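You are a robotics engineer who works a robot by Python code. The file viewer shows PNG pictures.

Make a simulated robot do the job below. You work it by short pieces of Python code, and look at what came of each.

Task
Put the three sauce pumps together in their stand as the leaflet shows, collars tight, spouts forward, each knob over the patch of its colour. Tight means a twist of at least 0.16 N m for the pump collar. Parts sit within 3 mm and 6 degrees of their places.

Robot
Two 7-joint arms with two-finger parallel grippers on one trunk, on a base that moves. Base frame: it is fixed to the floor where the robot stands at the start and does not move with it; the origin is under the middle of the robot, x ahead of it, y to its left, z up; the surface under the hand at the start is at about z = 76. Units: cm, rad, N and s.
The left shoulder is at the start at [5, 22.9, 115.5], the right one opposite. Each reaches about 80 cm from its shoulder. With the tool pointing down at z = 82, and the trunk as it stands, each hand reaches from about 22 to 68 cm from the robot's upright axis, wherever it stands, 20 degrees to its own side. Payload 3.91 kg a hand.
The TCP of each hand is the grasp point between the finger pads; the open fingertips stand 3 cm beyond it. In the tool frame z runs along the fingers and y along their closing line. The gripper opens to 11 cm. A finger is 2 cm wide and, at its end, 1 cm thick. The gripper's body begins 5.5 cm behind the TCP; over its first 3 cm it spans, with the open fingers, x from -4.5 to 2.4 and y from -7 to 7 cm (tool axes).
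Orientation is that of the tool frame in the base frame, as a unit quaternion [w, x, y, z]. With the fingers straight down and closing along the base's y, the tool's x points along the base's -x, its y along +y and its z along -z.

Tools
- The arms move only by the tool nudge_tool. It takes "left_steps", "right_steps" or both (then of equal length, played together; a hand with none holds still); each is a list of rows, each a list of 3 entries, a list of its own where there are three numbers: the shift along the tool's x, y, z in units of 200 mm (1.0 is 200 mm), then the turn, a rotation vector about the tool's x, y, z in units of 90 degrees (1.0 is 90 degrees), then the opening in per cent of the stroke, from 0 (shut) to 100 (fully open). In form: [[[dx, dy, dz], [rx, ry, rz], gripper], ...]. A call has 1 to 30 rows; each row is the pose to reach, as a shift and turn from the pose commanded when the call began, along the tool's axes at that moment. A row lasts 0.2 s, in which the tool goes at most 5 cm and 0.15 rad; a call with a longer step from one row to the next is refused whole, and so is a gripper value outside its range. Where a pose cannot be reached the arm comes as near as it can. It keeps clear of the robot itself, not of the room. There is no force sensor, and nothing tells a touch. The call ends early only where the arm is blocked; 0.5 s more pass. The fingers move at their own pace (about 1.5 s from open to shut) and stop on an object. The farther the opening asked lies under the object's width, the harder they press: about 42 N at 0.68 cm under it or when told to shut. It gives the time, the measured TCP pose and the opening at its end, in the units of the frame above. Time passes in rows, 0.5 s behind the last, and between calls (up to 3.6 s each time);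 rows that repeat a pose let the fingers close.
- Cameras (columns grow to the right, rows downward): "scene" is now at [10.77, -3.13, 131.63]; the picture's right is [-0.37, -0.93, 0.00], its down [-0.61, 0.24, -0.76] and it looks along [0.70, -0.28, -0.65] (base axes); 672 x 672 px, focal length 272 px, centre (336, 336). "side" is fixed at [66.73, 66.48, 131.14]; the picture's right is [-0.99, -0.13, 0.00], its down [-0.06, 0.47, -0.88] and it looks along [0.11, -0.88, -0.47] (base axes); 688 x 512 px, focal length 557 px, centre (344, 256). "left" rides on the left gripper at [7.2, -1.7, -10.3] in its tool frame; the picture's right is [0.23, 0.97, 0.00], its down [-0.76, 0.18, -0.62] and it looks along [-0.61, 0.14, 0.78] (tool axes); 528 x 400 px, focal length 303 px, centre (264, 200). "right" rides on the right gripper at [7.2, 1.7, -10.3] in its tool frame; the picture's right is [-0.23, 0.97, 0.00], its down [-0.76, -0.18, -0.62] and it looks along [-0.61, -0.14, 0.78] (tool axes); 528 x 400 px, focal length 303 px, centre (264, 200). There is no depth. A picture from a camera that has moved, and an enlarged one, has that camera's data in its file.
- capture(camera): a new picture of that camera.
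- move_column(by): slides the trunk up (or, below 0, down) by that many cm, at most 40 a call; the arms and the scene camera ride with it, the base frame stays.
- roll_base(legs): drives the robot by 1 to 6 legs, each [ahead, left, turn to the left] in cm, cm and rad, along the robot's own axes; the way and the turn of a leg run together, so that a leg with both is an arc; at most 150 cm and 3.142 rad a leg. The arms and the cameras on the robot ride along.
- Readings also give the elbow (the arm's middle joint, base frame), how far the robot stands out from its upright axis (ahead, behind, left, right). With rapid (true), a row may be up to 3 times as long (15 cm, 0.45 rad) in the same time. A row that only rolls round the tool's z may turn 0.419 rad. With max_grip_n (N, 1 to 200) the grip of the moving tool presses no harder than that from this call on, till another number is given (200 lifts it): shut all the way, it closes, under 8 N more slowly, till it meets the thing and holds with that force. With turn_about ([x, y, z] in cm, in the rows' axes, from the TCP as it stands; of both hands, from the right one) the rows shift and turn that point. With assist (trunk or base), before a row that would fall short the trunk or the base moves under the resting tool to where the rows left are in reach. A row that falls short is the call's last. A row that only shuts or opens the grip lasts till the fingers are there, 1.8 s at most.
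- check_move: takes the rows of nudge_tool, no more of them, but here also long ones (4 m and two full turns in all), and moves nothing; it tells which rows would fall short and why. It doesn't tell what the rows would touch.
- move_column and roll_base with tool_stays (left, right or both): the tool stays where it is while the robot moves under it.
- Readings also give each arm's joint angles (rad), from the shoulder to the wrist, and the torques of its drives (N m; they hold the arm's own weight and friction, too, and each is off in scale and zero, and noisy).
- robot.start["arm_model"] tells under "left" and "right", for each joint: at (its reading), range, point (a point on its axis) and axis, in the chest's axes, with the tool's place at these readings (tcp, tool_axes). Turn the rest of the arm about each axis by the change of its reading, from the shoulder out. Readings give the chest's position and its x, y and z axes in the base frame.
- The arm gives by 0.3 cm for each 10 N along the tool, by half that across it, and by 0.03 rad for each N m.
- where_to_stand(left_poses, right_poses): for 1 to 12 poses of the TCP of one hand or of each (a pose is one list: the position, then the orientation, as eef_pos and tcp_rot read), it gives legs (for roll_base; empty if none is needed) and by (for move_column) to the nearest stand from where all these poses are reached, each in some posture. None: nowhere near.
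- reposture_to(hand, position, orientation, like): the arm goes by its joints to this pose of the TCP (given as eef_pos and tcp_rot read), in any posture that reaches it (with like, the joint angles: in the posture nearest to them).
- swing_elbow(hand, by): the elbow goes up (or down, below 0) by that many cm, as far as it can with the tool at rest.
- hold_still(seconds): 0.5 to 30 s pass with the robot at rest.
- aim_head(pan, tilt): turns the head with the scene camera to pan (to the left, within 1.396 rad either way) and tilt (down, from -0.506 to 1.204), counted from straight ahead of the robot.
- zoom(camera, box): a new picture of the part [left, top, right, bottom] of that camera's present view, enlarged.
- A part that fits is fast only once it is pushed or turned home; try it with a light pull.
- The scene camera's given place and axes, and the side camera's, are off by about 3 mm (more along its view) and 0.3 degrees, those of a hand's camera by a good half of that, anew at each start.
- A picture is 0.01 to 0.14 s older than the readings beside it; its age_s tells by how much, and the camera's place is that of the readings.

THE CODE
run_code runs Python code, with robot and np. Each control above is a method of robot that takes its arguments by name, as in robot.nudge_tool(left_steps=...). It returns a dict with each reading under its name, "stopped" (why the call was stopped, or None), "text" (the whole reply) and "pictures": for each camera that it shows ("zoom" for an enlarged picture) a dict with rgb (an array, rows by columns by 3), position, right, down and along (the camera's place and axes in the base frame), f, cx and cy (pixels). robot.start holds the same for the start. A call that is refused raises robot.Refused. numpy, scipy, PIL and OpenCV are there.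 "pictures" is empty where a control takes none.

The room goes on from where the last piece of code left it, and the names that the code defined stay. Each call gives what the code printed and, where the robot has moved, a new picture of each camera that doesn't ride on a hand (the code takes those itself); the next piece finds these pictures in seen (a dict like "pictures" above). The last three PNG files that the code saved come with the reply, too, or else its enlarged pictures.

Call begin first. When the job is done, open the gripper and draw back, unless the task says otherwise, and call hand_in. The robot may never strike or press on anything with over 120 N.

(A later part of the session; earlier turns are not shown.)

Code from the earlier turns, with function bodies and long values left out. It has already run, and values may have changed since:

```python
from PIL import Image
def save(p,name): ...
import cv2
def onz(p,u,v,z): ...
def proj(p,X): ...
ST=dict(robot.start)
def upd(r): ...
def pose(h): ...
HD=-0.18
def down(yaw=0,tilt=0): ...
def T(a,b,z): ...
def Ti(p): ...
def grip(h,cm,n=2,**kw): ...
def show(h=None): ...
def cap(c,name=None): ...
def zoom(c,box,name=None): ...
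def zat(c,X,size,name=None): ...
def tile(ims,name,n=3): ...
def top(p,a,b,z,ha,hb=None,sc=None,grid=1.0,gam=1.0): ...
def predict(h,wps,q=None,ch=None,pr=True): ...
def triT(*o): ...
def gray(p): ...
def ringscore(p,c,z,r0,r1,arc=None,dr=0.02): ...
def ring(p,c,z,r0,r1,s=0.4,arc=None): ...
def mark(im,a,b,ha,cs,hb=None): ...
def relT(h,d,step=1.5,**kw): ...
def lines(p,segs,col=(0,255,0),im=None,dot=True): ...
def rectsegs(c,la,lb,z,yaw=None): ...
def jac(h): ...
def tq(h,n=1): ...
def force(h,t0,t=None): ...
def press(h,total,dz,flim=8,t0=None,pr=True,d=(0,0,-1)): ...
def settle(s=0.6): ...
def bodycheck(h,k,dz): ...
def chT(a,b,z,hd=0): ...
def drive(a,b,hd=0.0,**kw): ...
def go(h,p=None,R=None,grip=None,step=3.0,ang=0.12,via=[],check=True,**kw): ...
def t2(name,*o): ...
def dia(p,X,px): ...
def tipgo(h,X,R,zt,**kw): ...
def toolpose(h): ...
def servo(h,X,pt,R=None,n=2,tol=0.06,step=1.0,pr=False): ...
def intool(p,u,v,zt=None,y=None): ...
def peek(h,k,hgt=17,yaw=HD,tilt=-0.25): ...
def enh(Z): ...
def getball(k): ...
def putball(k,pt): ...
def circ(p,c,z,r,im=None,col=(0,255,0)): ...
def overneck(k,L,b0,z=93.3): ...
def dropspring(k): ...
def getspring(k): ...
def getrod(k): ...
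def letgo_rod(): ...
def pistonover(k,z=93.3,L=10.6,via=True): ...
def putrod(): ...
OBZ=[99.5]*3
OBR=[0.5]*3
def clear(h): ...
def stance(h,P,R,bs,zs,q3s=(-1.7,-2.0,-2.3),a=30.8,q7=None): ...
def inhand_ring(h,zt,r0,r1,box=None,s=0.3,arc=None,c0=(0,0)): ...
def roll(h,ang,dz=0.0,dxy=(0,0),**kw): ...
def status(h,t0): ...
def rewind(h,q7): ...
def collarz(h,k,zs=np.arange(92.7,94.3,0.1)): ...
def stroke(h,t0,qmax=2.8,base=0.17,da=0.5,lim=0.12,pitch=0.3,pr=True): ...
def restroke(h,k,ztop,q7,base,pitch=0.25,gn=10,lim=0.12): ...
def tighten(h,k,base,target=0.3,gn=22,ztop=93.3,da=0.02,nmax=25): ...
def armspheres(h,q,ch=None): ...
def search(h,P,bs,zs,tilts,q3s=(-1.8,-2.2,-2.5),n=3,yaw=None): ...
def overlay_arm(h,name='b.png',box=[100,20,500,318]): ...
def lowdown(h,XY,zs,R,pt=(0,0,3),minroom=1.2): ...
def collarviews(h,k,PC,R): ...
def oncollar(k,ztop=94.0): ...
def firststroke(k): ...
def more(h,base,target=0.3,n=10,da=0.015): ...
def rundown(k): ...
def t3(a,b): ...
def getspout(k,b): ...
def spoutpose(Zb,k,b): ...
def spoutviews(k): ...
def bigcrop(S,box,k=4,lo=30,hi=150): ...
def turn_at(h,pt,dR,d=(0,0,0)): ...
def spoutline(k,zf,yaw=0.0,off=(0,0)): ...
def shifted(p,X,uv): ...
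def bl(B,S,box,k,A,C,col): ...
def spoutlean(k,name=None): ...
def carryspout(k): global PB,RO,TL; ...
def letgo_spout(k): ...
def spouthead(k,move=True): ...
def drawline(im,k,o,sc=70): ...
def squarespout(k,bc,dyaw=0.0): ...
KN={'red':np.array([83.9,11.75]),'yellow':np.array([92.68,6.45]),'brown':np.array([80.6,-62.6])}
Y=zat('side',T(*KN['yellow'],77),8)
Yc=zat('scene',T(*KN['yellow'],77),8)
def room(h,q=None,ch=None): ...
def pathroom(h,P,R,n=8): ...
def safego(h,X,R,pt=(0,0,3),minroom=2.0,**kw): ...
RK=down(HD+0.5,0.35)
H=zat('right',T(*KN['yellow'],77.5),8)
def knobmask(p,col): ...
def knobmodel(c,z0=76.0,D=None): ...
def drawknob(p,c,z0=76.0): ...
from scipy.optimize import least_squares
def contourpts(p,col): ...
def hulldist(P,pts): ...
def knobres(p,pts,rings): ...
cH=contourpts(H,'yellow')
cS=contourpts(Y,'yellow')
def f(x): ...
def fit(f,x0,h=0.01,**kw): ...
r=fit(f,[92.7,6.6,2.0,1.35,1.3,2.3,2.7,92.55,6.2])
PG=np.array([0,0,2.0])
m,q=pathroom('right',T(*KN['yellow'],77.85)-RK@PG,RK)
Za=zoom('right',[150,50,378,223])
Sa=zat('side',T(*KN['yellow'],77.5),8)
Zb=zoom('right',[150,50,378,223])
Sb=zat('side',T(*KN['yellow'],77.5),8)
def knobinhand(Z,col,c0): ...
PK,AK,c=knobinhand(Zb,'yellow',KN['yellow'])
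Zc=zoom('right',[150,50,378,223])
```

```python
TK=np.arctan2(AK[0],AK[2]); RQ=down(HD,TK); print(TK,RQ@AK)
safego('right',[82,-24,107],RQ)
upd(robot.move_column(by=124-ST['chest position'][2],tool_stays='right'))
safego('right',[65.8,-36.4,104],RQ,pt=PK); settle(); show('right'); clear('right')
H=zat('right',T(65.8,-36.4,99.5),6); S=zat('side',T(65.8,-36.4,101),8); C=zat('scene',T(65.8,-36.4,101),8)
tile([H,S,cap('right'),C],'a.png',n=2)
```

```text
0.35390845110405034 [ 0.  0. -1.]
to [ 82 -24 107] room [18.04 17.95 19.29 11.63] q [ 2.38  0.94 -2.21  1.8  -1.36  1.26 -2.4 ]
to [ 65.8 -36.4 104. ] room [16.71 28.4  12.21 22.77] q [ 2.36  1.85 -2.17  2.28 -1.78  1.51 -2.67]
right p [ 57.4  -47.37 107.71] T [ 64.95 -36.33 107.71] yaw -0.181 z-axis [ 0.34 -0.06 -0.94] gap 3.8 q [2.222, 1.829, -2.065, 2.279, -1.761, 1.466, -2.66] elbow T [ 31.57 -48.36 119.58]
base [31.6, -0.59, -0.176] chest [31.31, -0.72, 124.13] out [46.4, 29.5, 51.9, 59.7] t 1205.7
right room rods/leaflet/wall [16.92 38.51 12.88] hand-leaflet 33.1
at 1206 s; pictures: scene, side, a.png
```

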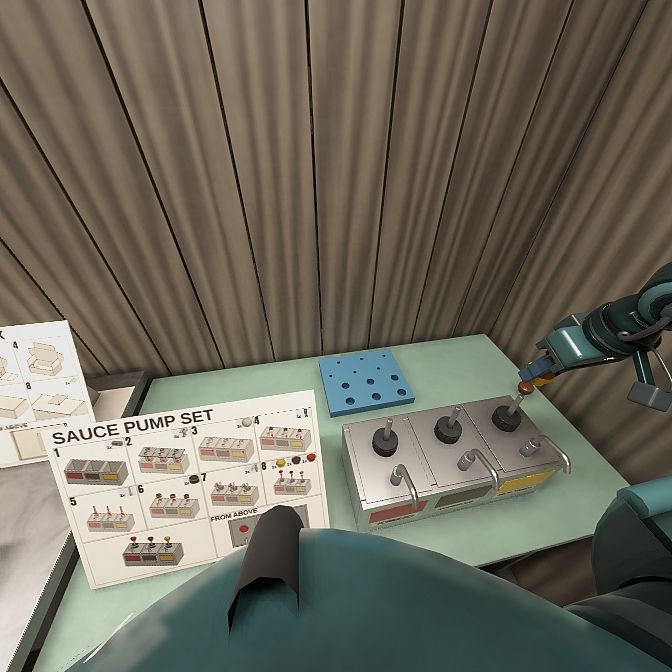

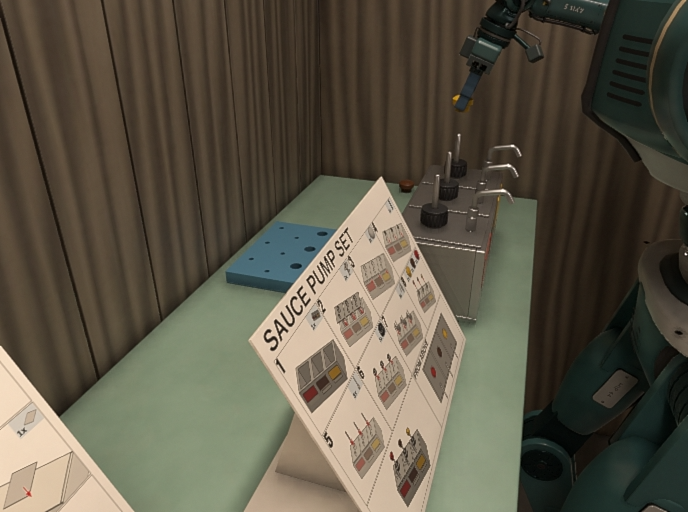

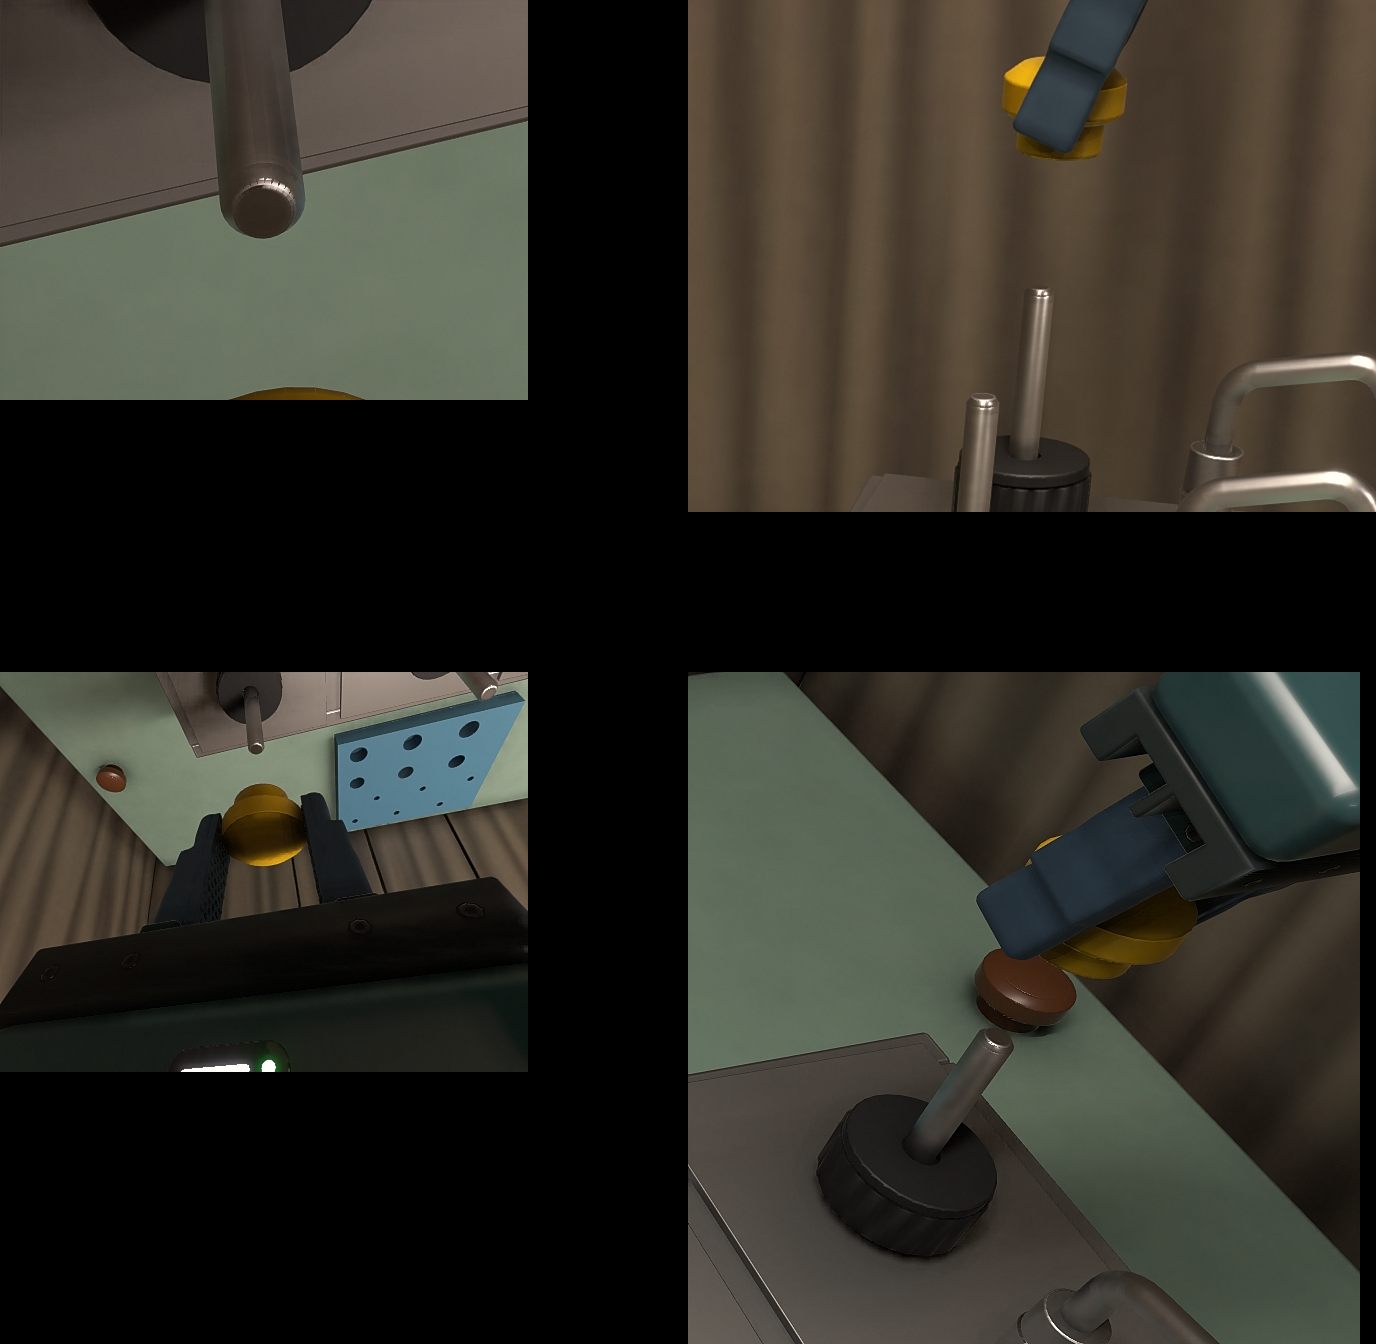

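```python
RT=Ti(onz(H,264,210,99.45)); print(RT)
def knobviews(h,X):
    settle(); H=zat(h,T(*X),7); S=zat('side',T(X[0],X[1],100),8); tp,tR=H['tool']; k=Ti(tp+tR@PK); print('knob bottom',k,'axis',Ti(tR@AK))
    im=circ(H,k,k[2],1.4,col=(255,0,255)); im=circ(H,k,X[2],.33,im); im=circ(H,k,95,.45,im)
    c=proj(S,T(X[0]-.35,X[1],100)); box=np.array([c[0]-90,c[1]-110,c[0]+90,c[1]+110]).astype(int); B=bigcrop(S,box,k=3,lo=10,hi=190)
    for da in(-1.4,-.45,.45,1.4): bl(B,S,box,3,T(k[0]-.35+da,k[1],96),T(k[0]-.35+da,k[1],103),(0,255,0))
    tile([cv2.resize(im,None,fx=1.5,fy=1.5),B],'a.png'); return H,S
print(servo('right',[RT[0],RT[1],101.2],PK,RQ,n=2,step=1.5)); H=zat('right',T(*RT),6); 
print(servo('right',[RT[0],RT[1],100.05],PK,RQ,n=3,tol=0.05)); H2,S2=knobviews('right',RT); save(circ(H,RT,99.45,.33),'b.png')
```

```text
[ 65.95 -36.43  99.45]
[ 0.08 -0.01  0.04]
[-0.07  0.11 -0.16]
knob bottom [ 65.89 -36.32  99.9 ] axis [-0.  0. -1.]
Traceback (most recent call last):
  File "code146", line 9, in <module>
    print(servo('right',[RT[0],RT[1],100.05],PK,RQ,n=3,tol=0.05)); H2,S2=knobviews('right',RT); save(circ(H,RT,99.45,.33),'b.png')
                                                                                                ~~~~^^^^^^^^^^^^^^^^^^^^^^^^^^^^^^
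  File "code1", line 5, in save
    Image.fromarray(np.asarray(p['rgb']).astype(np.uint8)).save(name)
                               ~^^^^^^^
IndexError: only integers, slices (`:`), ellipsis (`...`), numpy.newaxis (`None`) and integer or boolean arrays are valid indices
at 1210 s; pictures: scene, side, a.png
```

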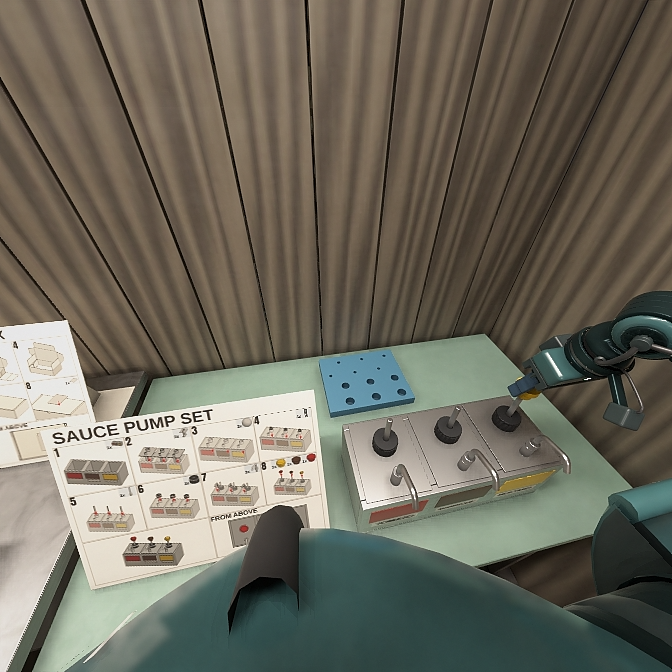

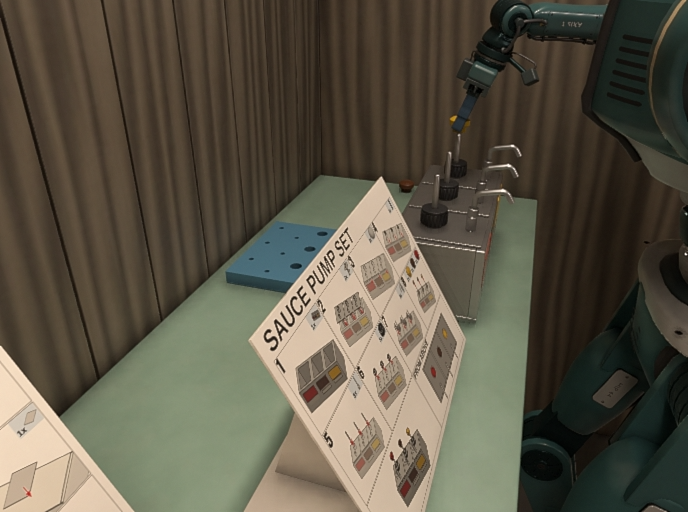

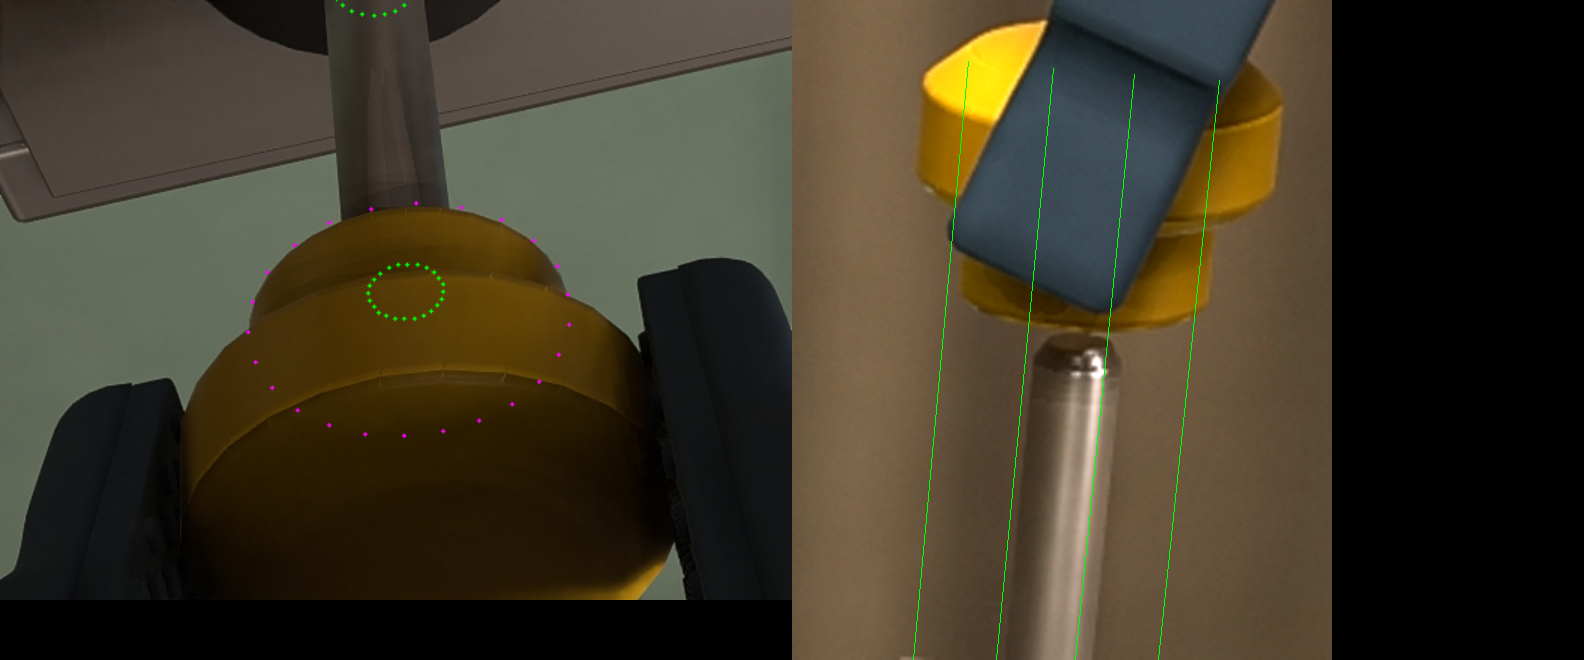

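```python
def save(p,name): Image.fromarray(np.asarray(p['rgb'] if isinstance(p,dict) else p).astype(np.uint8)).save(name)
def knobside(X,z=99.5):
    S=zat('side',T(X[0],X[1],100),8); c=proj(S,T(X[0]-.35,X[1],z)); box=np.array([c[0]-85,c[1]-100,c[0]+85,c[1]+190]).astype(int); return bigcrop(S,box,k=2.5,lo=10,hi=190)
t0=tq('right'); B0=knobside(RT)
d,F=press('right',2.6,0.2,flim=8,t0=t0); tp,tR=toolpose('right'); print('knob bottom',Ti(tp+tR@PK)); B1=knobside(RT); tile([B0,B1],'a.png')
```

```text
0.20 [ 65.2  -36.44 103.5 ] [-2.45 -1.18  1.51  0.24 -0.27  0.12]
0.40 [ 65.22 -36.29 103.31] [-1.18 -0.43  0.99  0.11 -0.1   0.05]
0.60 [ 65.15 -36.41 103.06] [-1.02 -1.54  0.96  0.28 -0.07  0.15]
0.80 [ 65.17 -36.36 102.84] [-1.65 -0.83  1.43  0.17 -0.12  0.09]
1.00 [ 65.26 -36.36 102.73] [-2.05 -1.21  2.09  0.25 -0.11  0.14]
1.20 [ 65.25 -36.45 102.45] [-0.85 -0.47  1.32  0.1  -0.01  0.04]
1.40 [ 65.24 -36.33 102.24] [ 5.34  1.69 -1.97 -0.36  0.8  -0.17]
1.60 [ 65.16 -36.43 102.18] [ 2.94  1.51  1.04 -0.24  0.63 -0.07]
1.80 [ 65.08 -36.35 101.95] [ 1.66  1.4   4.55 -0.23  0.53 -0.04]
2.00 [ 65.09 -36.31 101.97] [ 4.76  1.15  7.9  -0.23  0.98 -0.06]
2.20 [ 65.09 -36.3  101.97] [ 0.98  0.44 13.39 -0.24  0.69 -0.03]
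knob bottom [ 65.86 -36.36  98.27]
at 1216 s; pictures: scene, side, a.png
```

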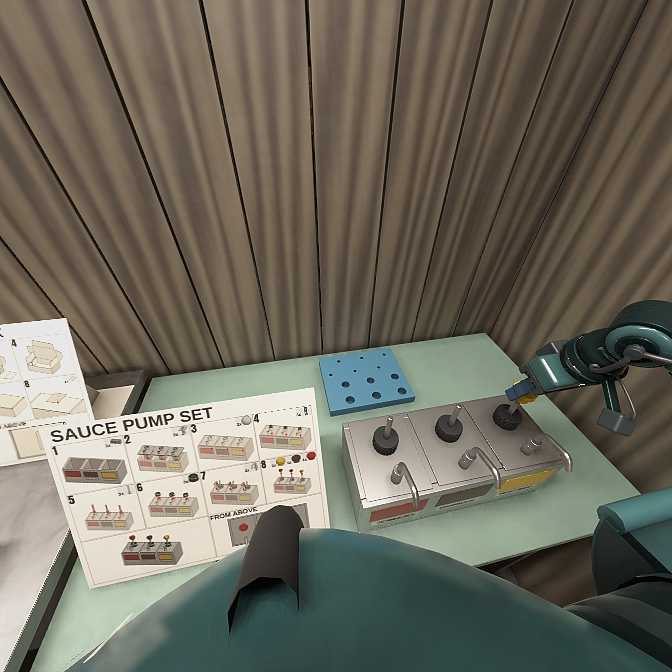

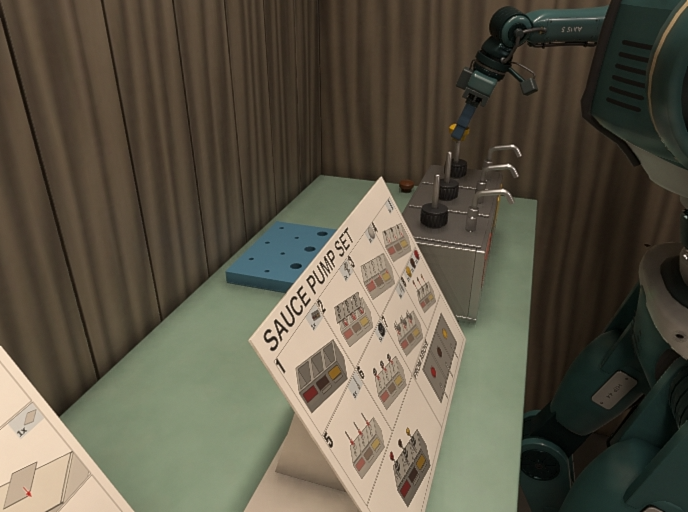

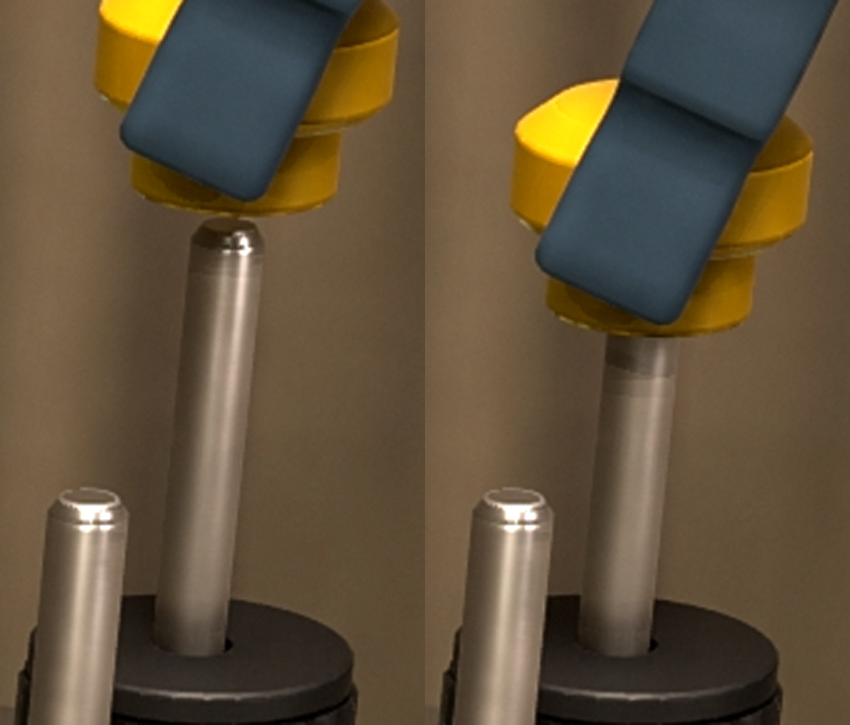

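```python
Z0=zoom('right',[150,50,378,223])
d,F=press('right',1.5,0.12,flim=27,t0=t0); tp,tR=toolpose('right'); print('knob bottom',Ti(tp+tR@PK)); B2=knobside(RT); Z1=zoom('right',[150,50,378,223]); tile([B1,B2],'a.png'); tile([Z0,Z1],'b.png')
```

```text
0.12 [ 65.09 -36.32 101.97] [ 4.31  3.54 14.16 -0.68  1.09 -0.31]
0.24 [ 65.1  -36.33 101.97] [ 4.98  3.56 16.86 -0.54  1.3  -0.28]
0.36 [ 65.11 -36.34 101.96] [ 2.27  2.3  19.51 -0.3   0.88 -0.12]
0.48 [ 65.12 -36.34 101.96] [ 0.27  1.34 21.99 -0.13  0.63 -0.02]
0.60 [ 65.12 -36.3  101.95] [ 5.93  1.97 23.49 -0.4   1.21 -0.26]
0.72 [ 65.24 -36.46 101.93] [ 5.51  1.55 24.82 -0.56  1.26 -0.28]
0.84 [ 65.25 -36.48 101.93] [ 2.88  0.94 28.18 -0.24  1.15 -0.11]
knob bottom [ 66.03 -36.42  98.25]
at 1219 s; pictures: scene, side, a.png, b.png
```

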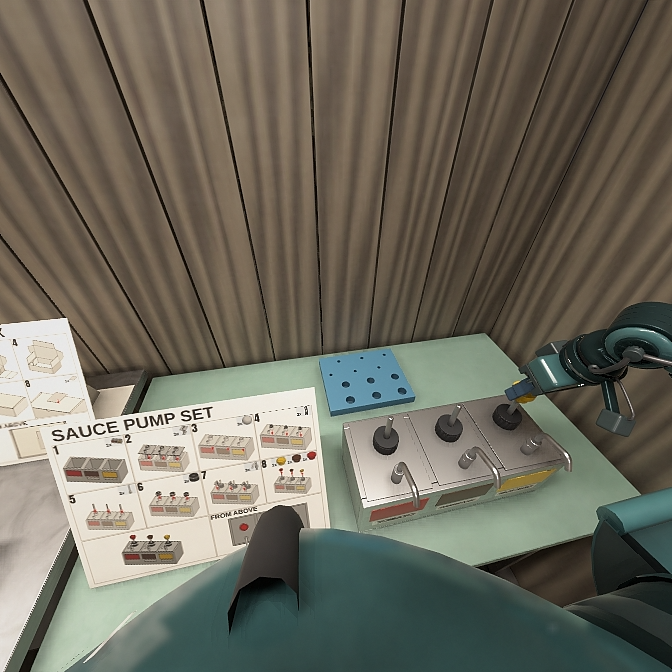

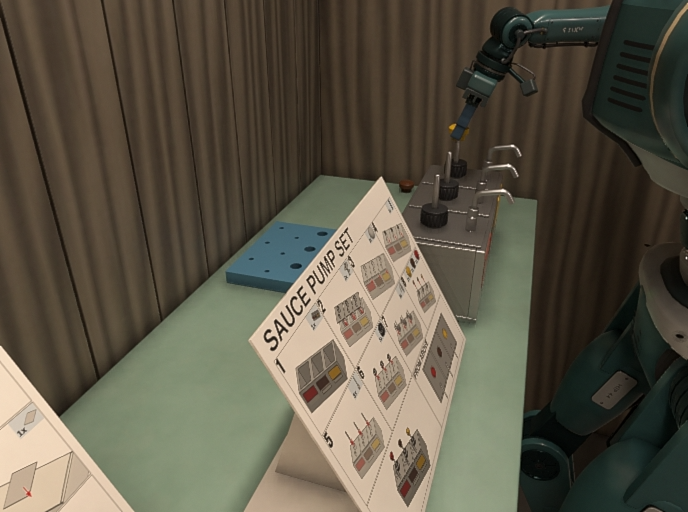

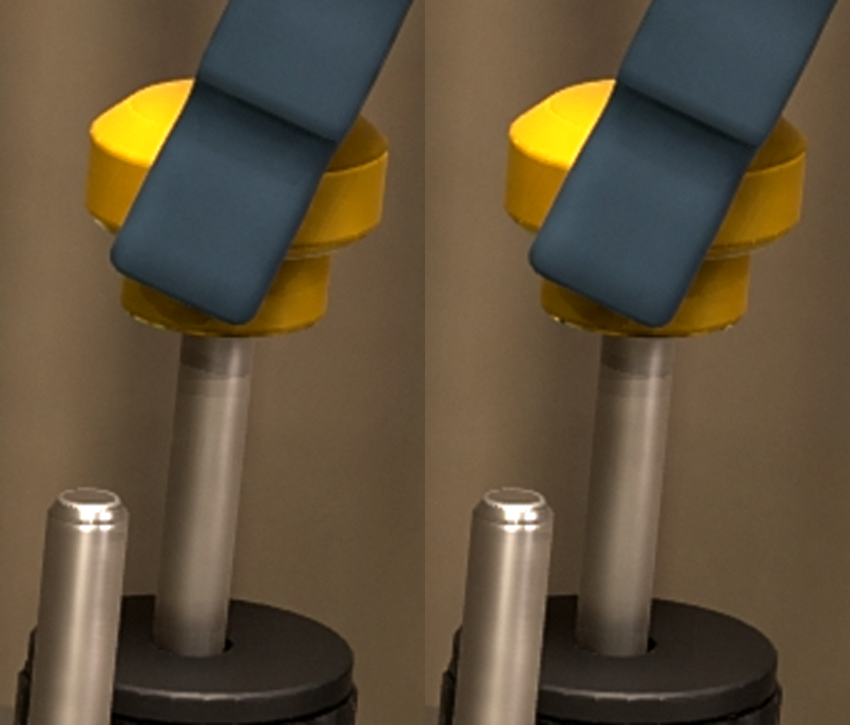

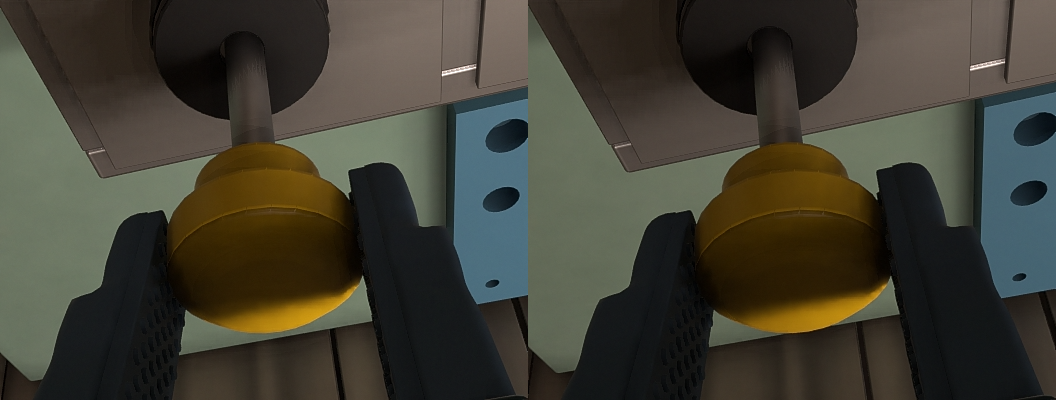

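```python
z0=pose('right')[0][2]
for i in range(16):
    relT('right',[0,0,0.3 if F[2]>14 else 0.12],step=1.0); F=status('right',t0)
    if F[2]<-8 or pose('right')[0][2]>z0+0.55: break
B3=knobside(RT); Z2=zoom('right',[150,50,378,223]); tile([B2,B3],'a.png'); tile([Z1,Z2],'b.png')
```

```text
q7 -2.63  tau7 0.09 pos [ 65.25 -36.5  101.93] F [ 2.73  1.52 21.81] gap 3.8
q7 -2.63  tau7 0.12 pos [ 65.26 -36.49 101.94] F [ 2.98  0.36 15.15] gap 3.8
q7 -2.63  tau7 0.14 pos [ 65.28 -36.36 102.05] F [7.55 1.93 8.74] gap 3.8
q7 -2.63  tau7 0.16 pos [ 65.27 -36.35 102.05] F [5.35 0.79 4.12] gap 3.8
q7 -2.63  tau7 0.10 pos [ 65.27 -36.34 102.08] F [4.58 1.38 2.86] gap 3.8
q7 -2.63  tau7 0.05 pos [ 65.25 -36.41 102.09] F [7.84 4.2  0.87] gap 3.8
q7 -2.63  tau7 0.15 pos [ 65.24 -36.41 102.09] F [ 4.57  2.42 -1.53] gap 3.8
q7 -2.63  tau7 0.11 pos [ 65.24 -36.34 102.15] F [ 8.55  2.75 -1.35] gap 3.8
q7 -2.63  tau7 0.08 pos [ 65.15 -36.38 102.19] F [ 3.83  2.7  -2.63] gap 3.8
q7 -2.63  tau7 0.12 pos [ 65.22 -36.39 102.34] F [ 7.83  2.17 -0.92] gap 3.8
q7 -2.63  tau7 0.09 pos [ 65.17 -36.42 102.51] F [ 3.61  2.23 -1.74] gap 3.8
at 1224 s; pictures: scene, side, a.png, b.png
```

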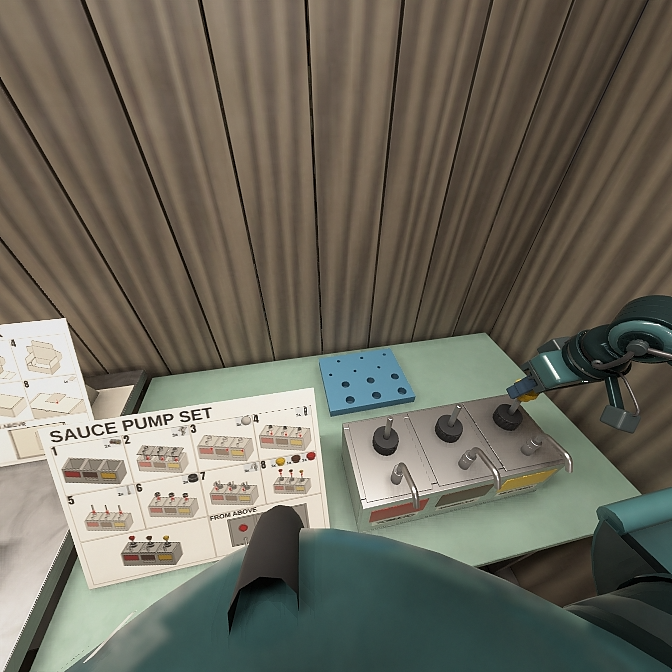

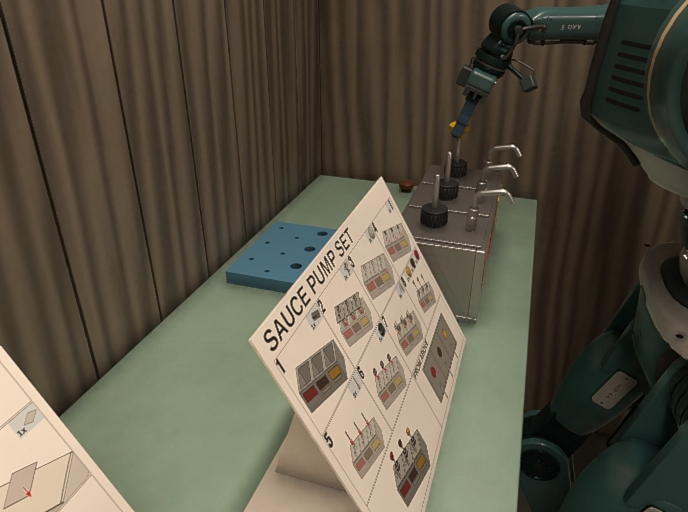

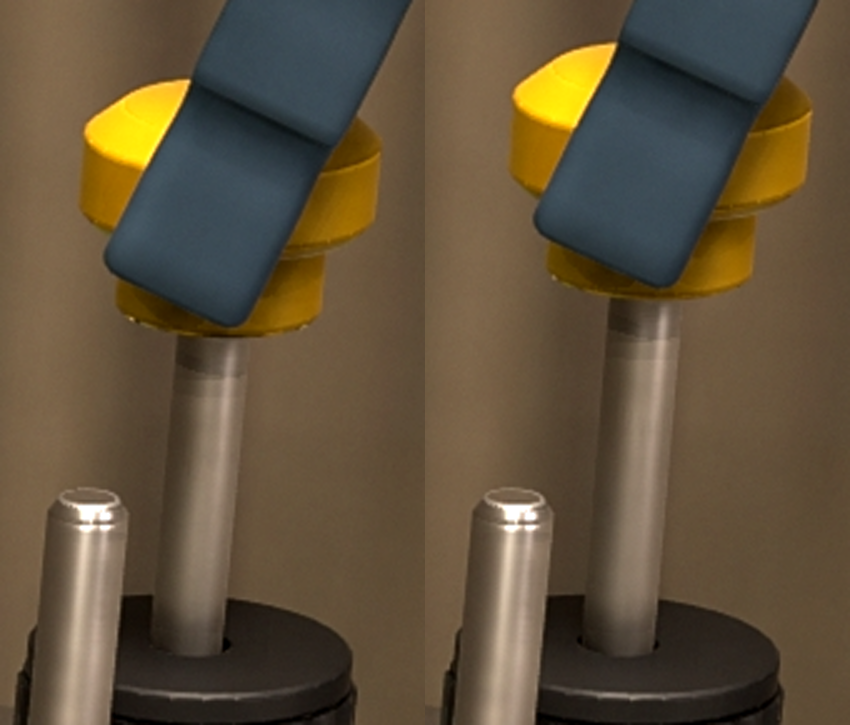

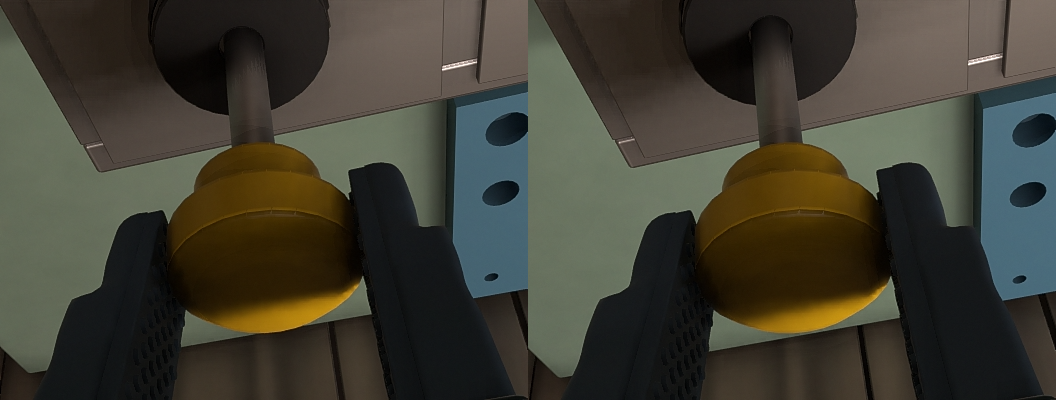

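```python
Bs_=[]
for i in range(3):
    relT('right',[0,0,0.3],step=1.0); F=status('right',t0); B=knobside(RT,100.0); Bs_.append(B)
    sh=cv2.phaseCorrelate(Bs_[0][600:720,180:400].mean(2).astype(np.float32),B[600:720,180:400].mean(2).astype(np.float32))[0]; print('collar shift px',sh)
    if F[2]<-6 or abs(sh[1])>4: break
tile(Bs_,'a.png'); save(zoom('right',[150,50,378,223]),'b.png')
```

```text
q7 -2.63  tau7 0.10 pos [ 65.29 -36.42 102.87] F [ 7.34  2.51 -1.09] gap 3.8
collar shift px (0.5, -7.105427357601002e-15)
q7 -2.63  tau7 0.09 pos [ 65.21 -36.42 103.08] F [ 3.53  2.   -1.19] gap 3.8
collar shift px (0.40166433935176826, -0.0103863634238337)
q7 -2.63  tau7 0.10 pos [ 65.17 -36.32 103.34] F [ 3.51  2.57 -2.88] gap 3.8
collar shift px (0.4422621045032571, 0.007076739740504934)
at 1225 s; pictures: scene, side, a.png, b.png
```

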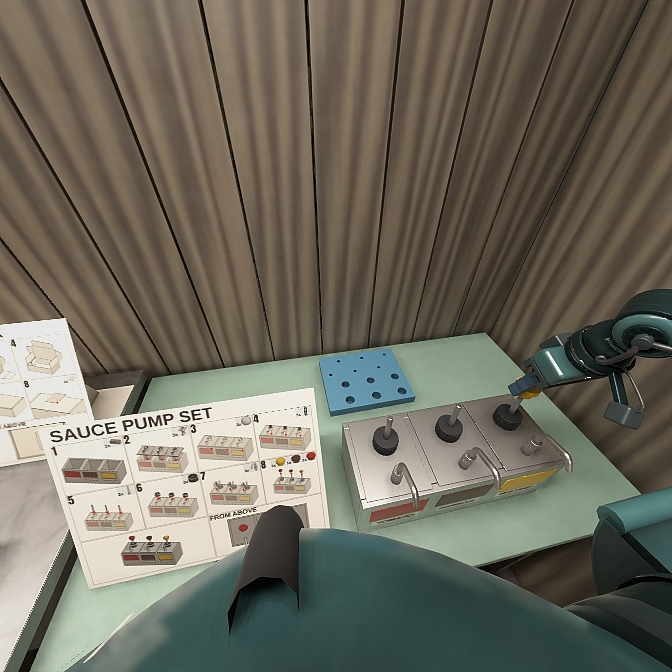

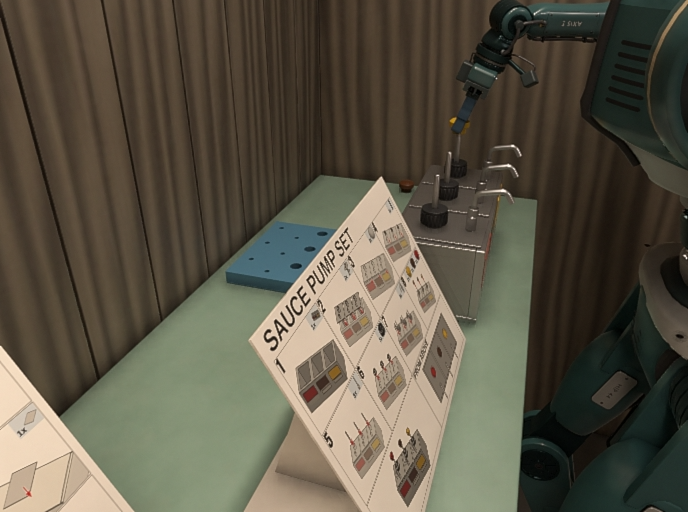

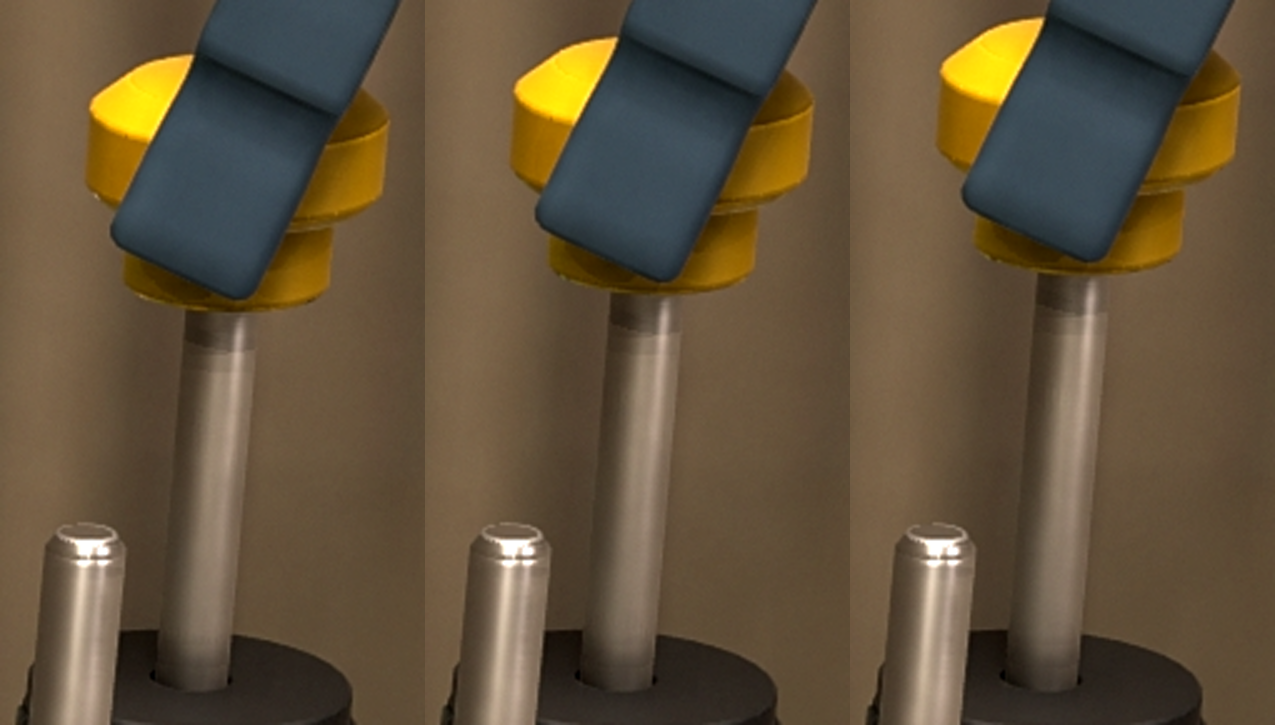

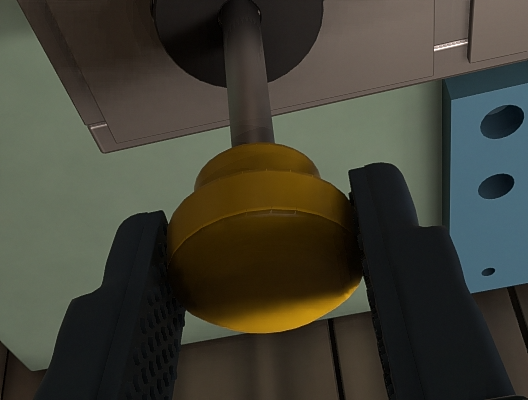

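```python
d,F=press('right',2.2,0.25,flim=9,t0=t0); tp,tR=toolpose('right'); print('knob bottom',Ti(tp+tR@PK))
relT('right',[0,0,0.25],step=1.0); status('right',t0)
print(grip('right',6.5,n=2)); relT('right',[0,0,3],step=1.0); relT('right',[0,0,4],step=2); settle()
B4=knobside(RT); tile([B2,B4],'a.png'); save(cap('right'),'b.png'); OBZ[2]=101.4; OBR[2]=2.0
```

```text
0.25 [ 65.11 -36.3  103.15] [ 7.54  2.98 -0.05 -0.51  1.02 -0.19]
0.50 [ 65.15 -36.37 102.86] [ 6.96  2.42  1.61 -0.4   1.   -0.1 ]
0.75 [ 65.17 -36.35 102.63] [ 3.34  2.39 -0.01 -0.46  0.23 -0.16]
1.00 [ 65.2  -36.42 102.37] [ 8.07  2.58  0.35 -0.49  1.08 -0.16]
1.25 [ 65.24 -36.36 102.18] [ 3.63  2.24  0.08 -0.46  0.37 -0.17]
1.50 [ 65.11 -36.37 102.01] [ 9.32  2.67  0.82 -0.49  1.19 -0.16]
1.75 [ 65.12 -36.35 102.  ] [ 6.63  1.77  7.22 -0.31  1.1  -0.09]
2.00 [ 65.13 -36.33 102.  ] [ 6.55  2.08 13.25 -0.54  1.24 -0.2 ]
knob bottom [ 65.95 -36.36  98.36]
q7 -2.63  tau7 0.06 pos [ 65.12 -36.37 102.  ] F [7.05 4.21 7.38] gap 3.8
6.52
at 1234 s; pictures: scene, side, a.png, b.png
```

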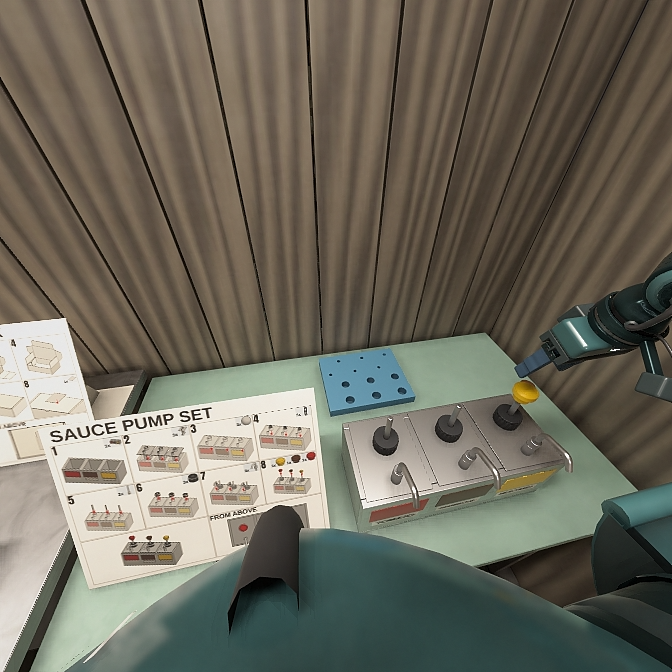

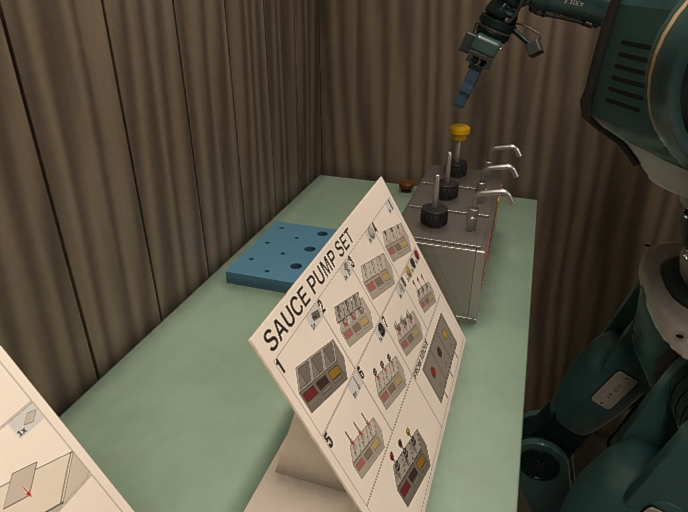

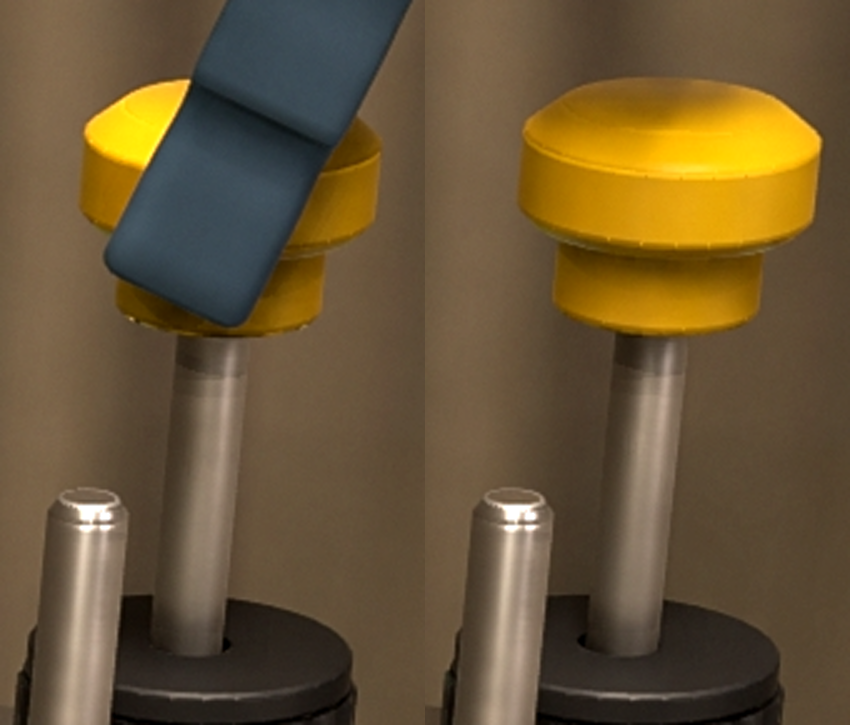

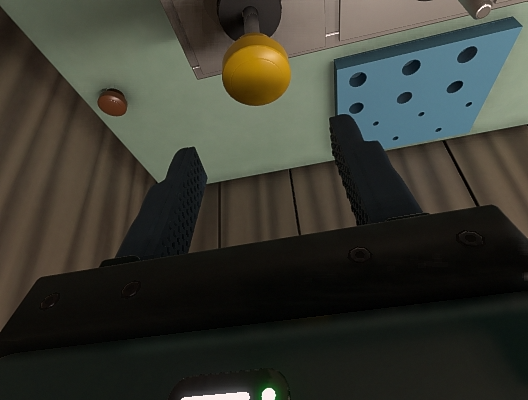

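```python
H=zat('right',T(*KN['brown'],77.5),9); C=zat('scene',T(*KN['brown'],77.5),9)
for P in (H,):
    pts=contourpts(P,'brown'); r=fit(lambda x:knobres(P,pts,knobmodel(x,76)),KN['brown']); print(r.x,np.median(np.abs(r.fun)))
KN['brown']=r.x.copy()
F_=cap('scene'); W=cap('right')
segs=[(T(48,bb,76),T(106,bb,76)) for bb in (-66,-68,-70)]
tile([drawknob(H,r.x),lines(W,segs)],'a.png')
search('right',[*KN['brown'],76.9],[-5,-12,-20,-28],[108,113,118],[(0.35,-1.57),(0.35,-1.2),(0.45,-1.2),(0.45,-0.8),(0.35,-0.8)],q3s=(-1.0,-1.4,-1.8,-2.2),n=6)
```

```text
[ 80.96 -60.78] 1.718745121491314
  tilt,az (0.45, -1.2) b -5 z 118 q [ 1.63  0.9  -2.52  1.2  -1.75  0.74 -1.39] room [ 9.42 42.93  9.21] elbow [ 55.87 -51.52 117.59]
  tilt,az (0.35, -1.57) b -5 z 118 q [ 0.93  0.92 -1.14  0.98 -2.19  1.3  -1.46] room [ 9.27 42.93  8.17] elbow [ 52.33 -51.52 106.58]
  tilt,az (0.35, -1.2) b -5 z 118 q [ 0.9   1.03 -1.19  1.12 -2.15  1.16 -1.75] room [10.57 42.93  7.79] elbow [ 49.91 -53.51 107.65]
  tilt,az (0.45, -0.8) b -5 z 118 q [ 1.59  1.06 -2.39  1.29 -1.91  0.62 -1.76] room [11.1  42.93  6.99] elbow [ 52.02 -54.31 116.88]
  tilt,az (0.35, -0.8) b -5 z 118 q [ 1.64  1.01 -2.48  1.2  -1.58  0.61 -2.01] room [12.04 42.93  6.58] elbow [ 53.34 -53.47 117.55]
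at 1234 s; pictures: a.png
```

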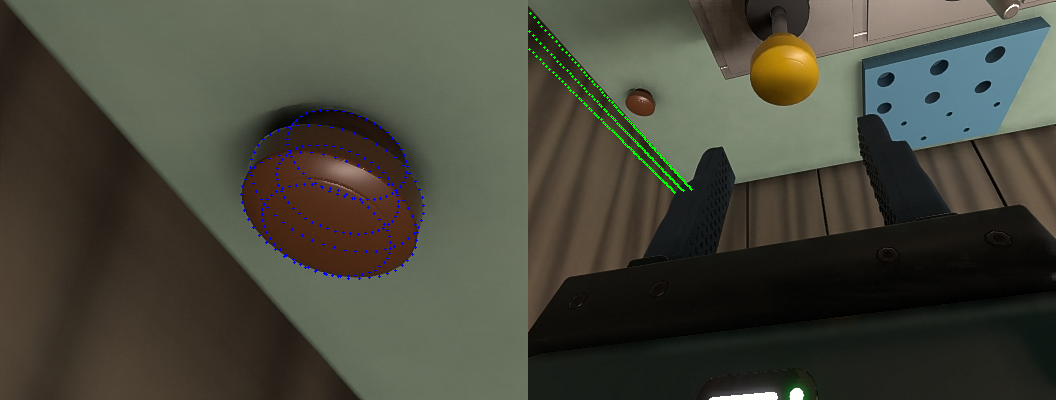

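```python
safego('right',[72,-33,110],down(HD-0.3,0.35)); safego('right',[84,-24,108],down(HD-0.6,0.35)); show('right')
x,y,th=ST['robot x, y, heading']; drive(31.0,-4,hd=th-HD); clear('right')
upd(robot.move_column(by=119-ST['chest position'][2],tool_stays='right')); show(); clear('right')
RB=down(HD-1.3,0.35)
for X in ([82,-48,100],[81,-58,90],[81,-61,77]):
    m,q=pathroom('right',T(*X)-3*RB[:,2],RB); print(X,m,q)
```

```text
to [ 72 -33 110] room [15.85 35.35 12.16 29.85] q [ 2.07  1.45 -1.85  2.16 -1.69  1.54 -2.15]
to [ 84 -24 108] room [19.74 26.34 13.18 19.21] q [ 1.9   0.88 -1.84  1.75 -1.72  1.48 -1.68]
right p [ 77.5  -37.63 110.78] T [ 82.98 -23.15 110.78] yaw -0.779 z-axis [ 0.24 -0.24 -0.94] gap 6.52 q [1.937, 0.869, -1.892, 1.751, -1.698, 1.454, -1.67] elbow T [ 56.08 -40.12 130.52]
base [31.6, -0.6, -0.176] chest [31.24, -0.77, 123.19] out [56.2, 29.5, 51.7, 52.3] t 1236.6
at [30.56 -4.36  0.  ] -0.0030000000000000027
right room rods/leaflet/wall [20.74 33.09 11.7 ] hand-leaflet 26.4
left p [ 75.39  11.3  137.23] T [ 72.15  24.61 137.23] yaw 0.425 z-axis [ 0.85  0.39 -0.35] gap 5.96 q [2.803, 0.848, -2.021, 2.117, -1.874, 1.754, -1.607] elbow T [ 43.71  40.65 139.31]
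right p [ 75.83 -46.69 110.84] T [ 82.96 -32.36 110.84] yaw -0.780 z-axis [ 0.25 -0.24 -0.94] gap 6.52 q [2.002, 0.86, -1.848, 1.719, -1.639, 1.532, -1.714] elbow T [ 55.63 -49.03 127.74]
base [29.29, -9.78, -0.183] chest [29.49, -9.68, 119.07] out [56.2, 29.5, 51.7, 52.0] t 1239.7
right room rods/leaflet/wall [20.85 33.12 11.96] hand-leaflet 26.4
[82, -48, 100] [15.11 33.87  8.51 27.08] [ 1.89  1.03 -1.97  1.56 -1.75  1.53 -1.33]
[81, -58, 90] [12.45 34.3   6.87 27.69] [ 1.7   1.13 -2.04  1.36 -1.81  1.24 -1.52]
[81, -61, 77] [ 9.18 33.89  7.6  27.46] [ 1.37  0.98 -2.05  1.03 -1.74  0.91 -1.58]
at 1240 s; pictures: scene, side
```

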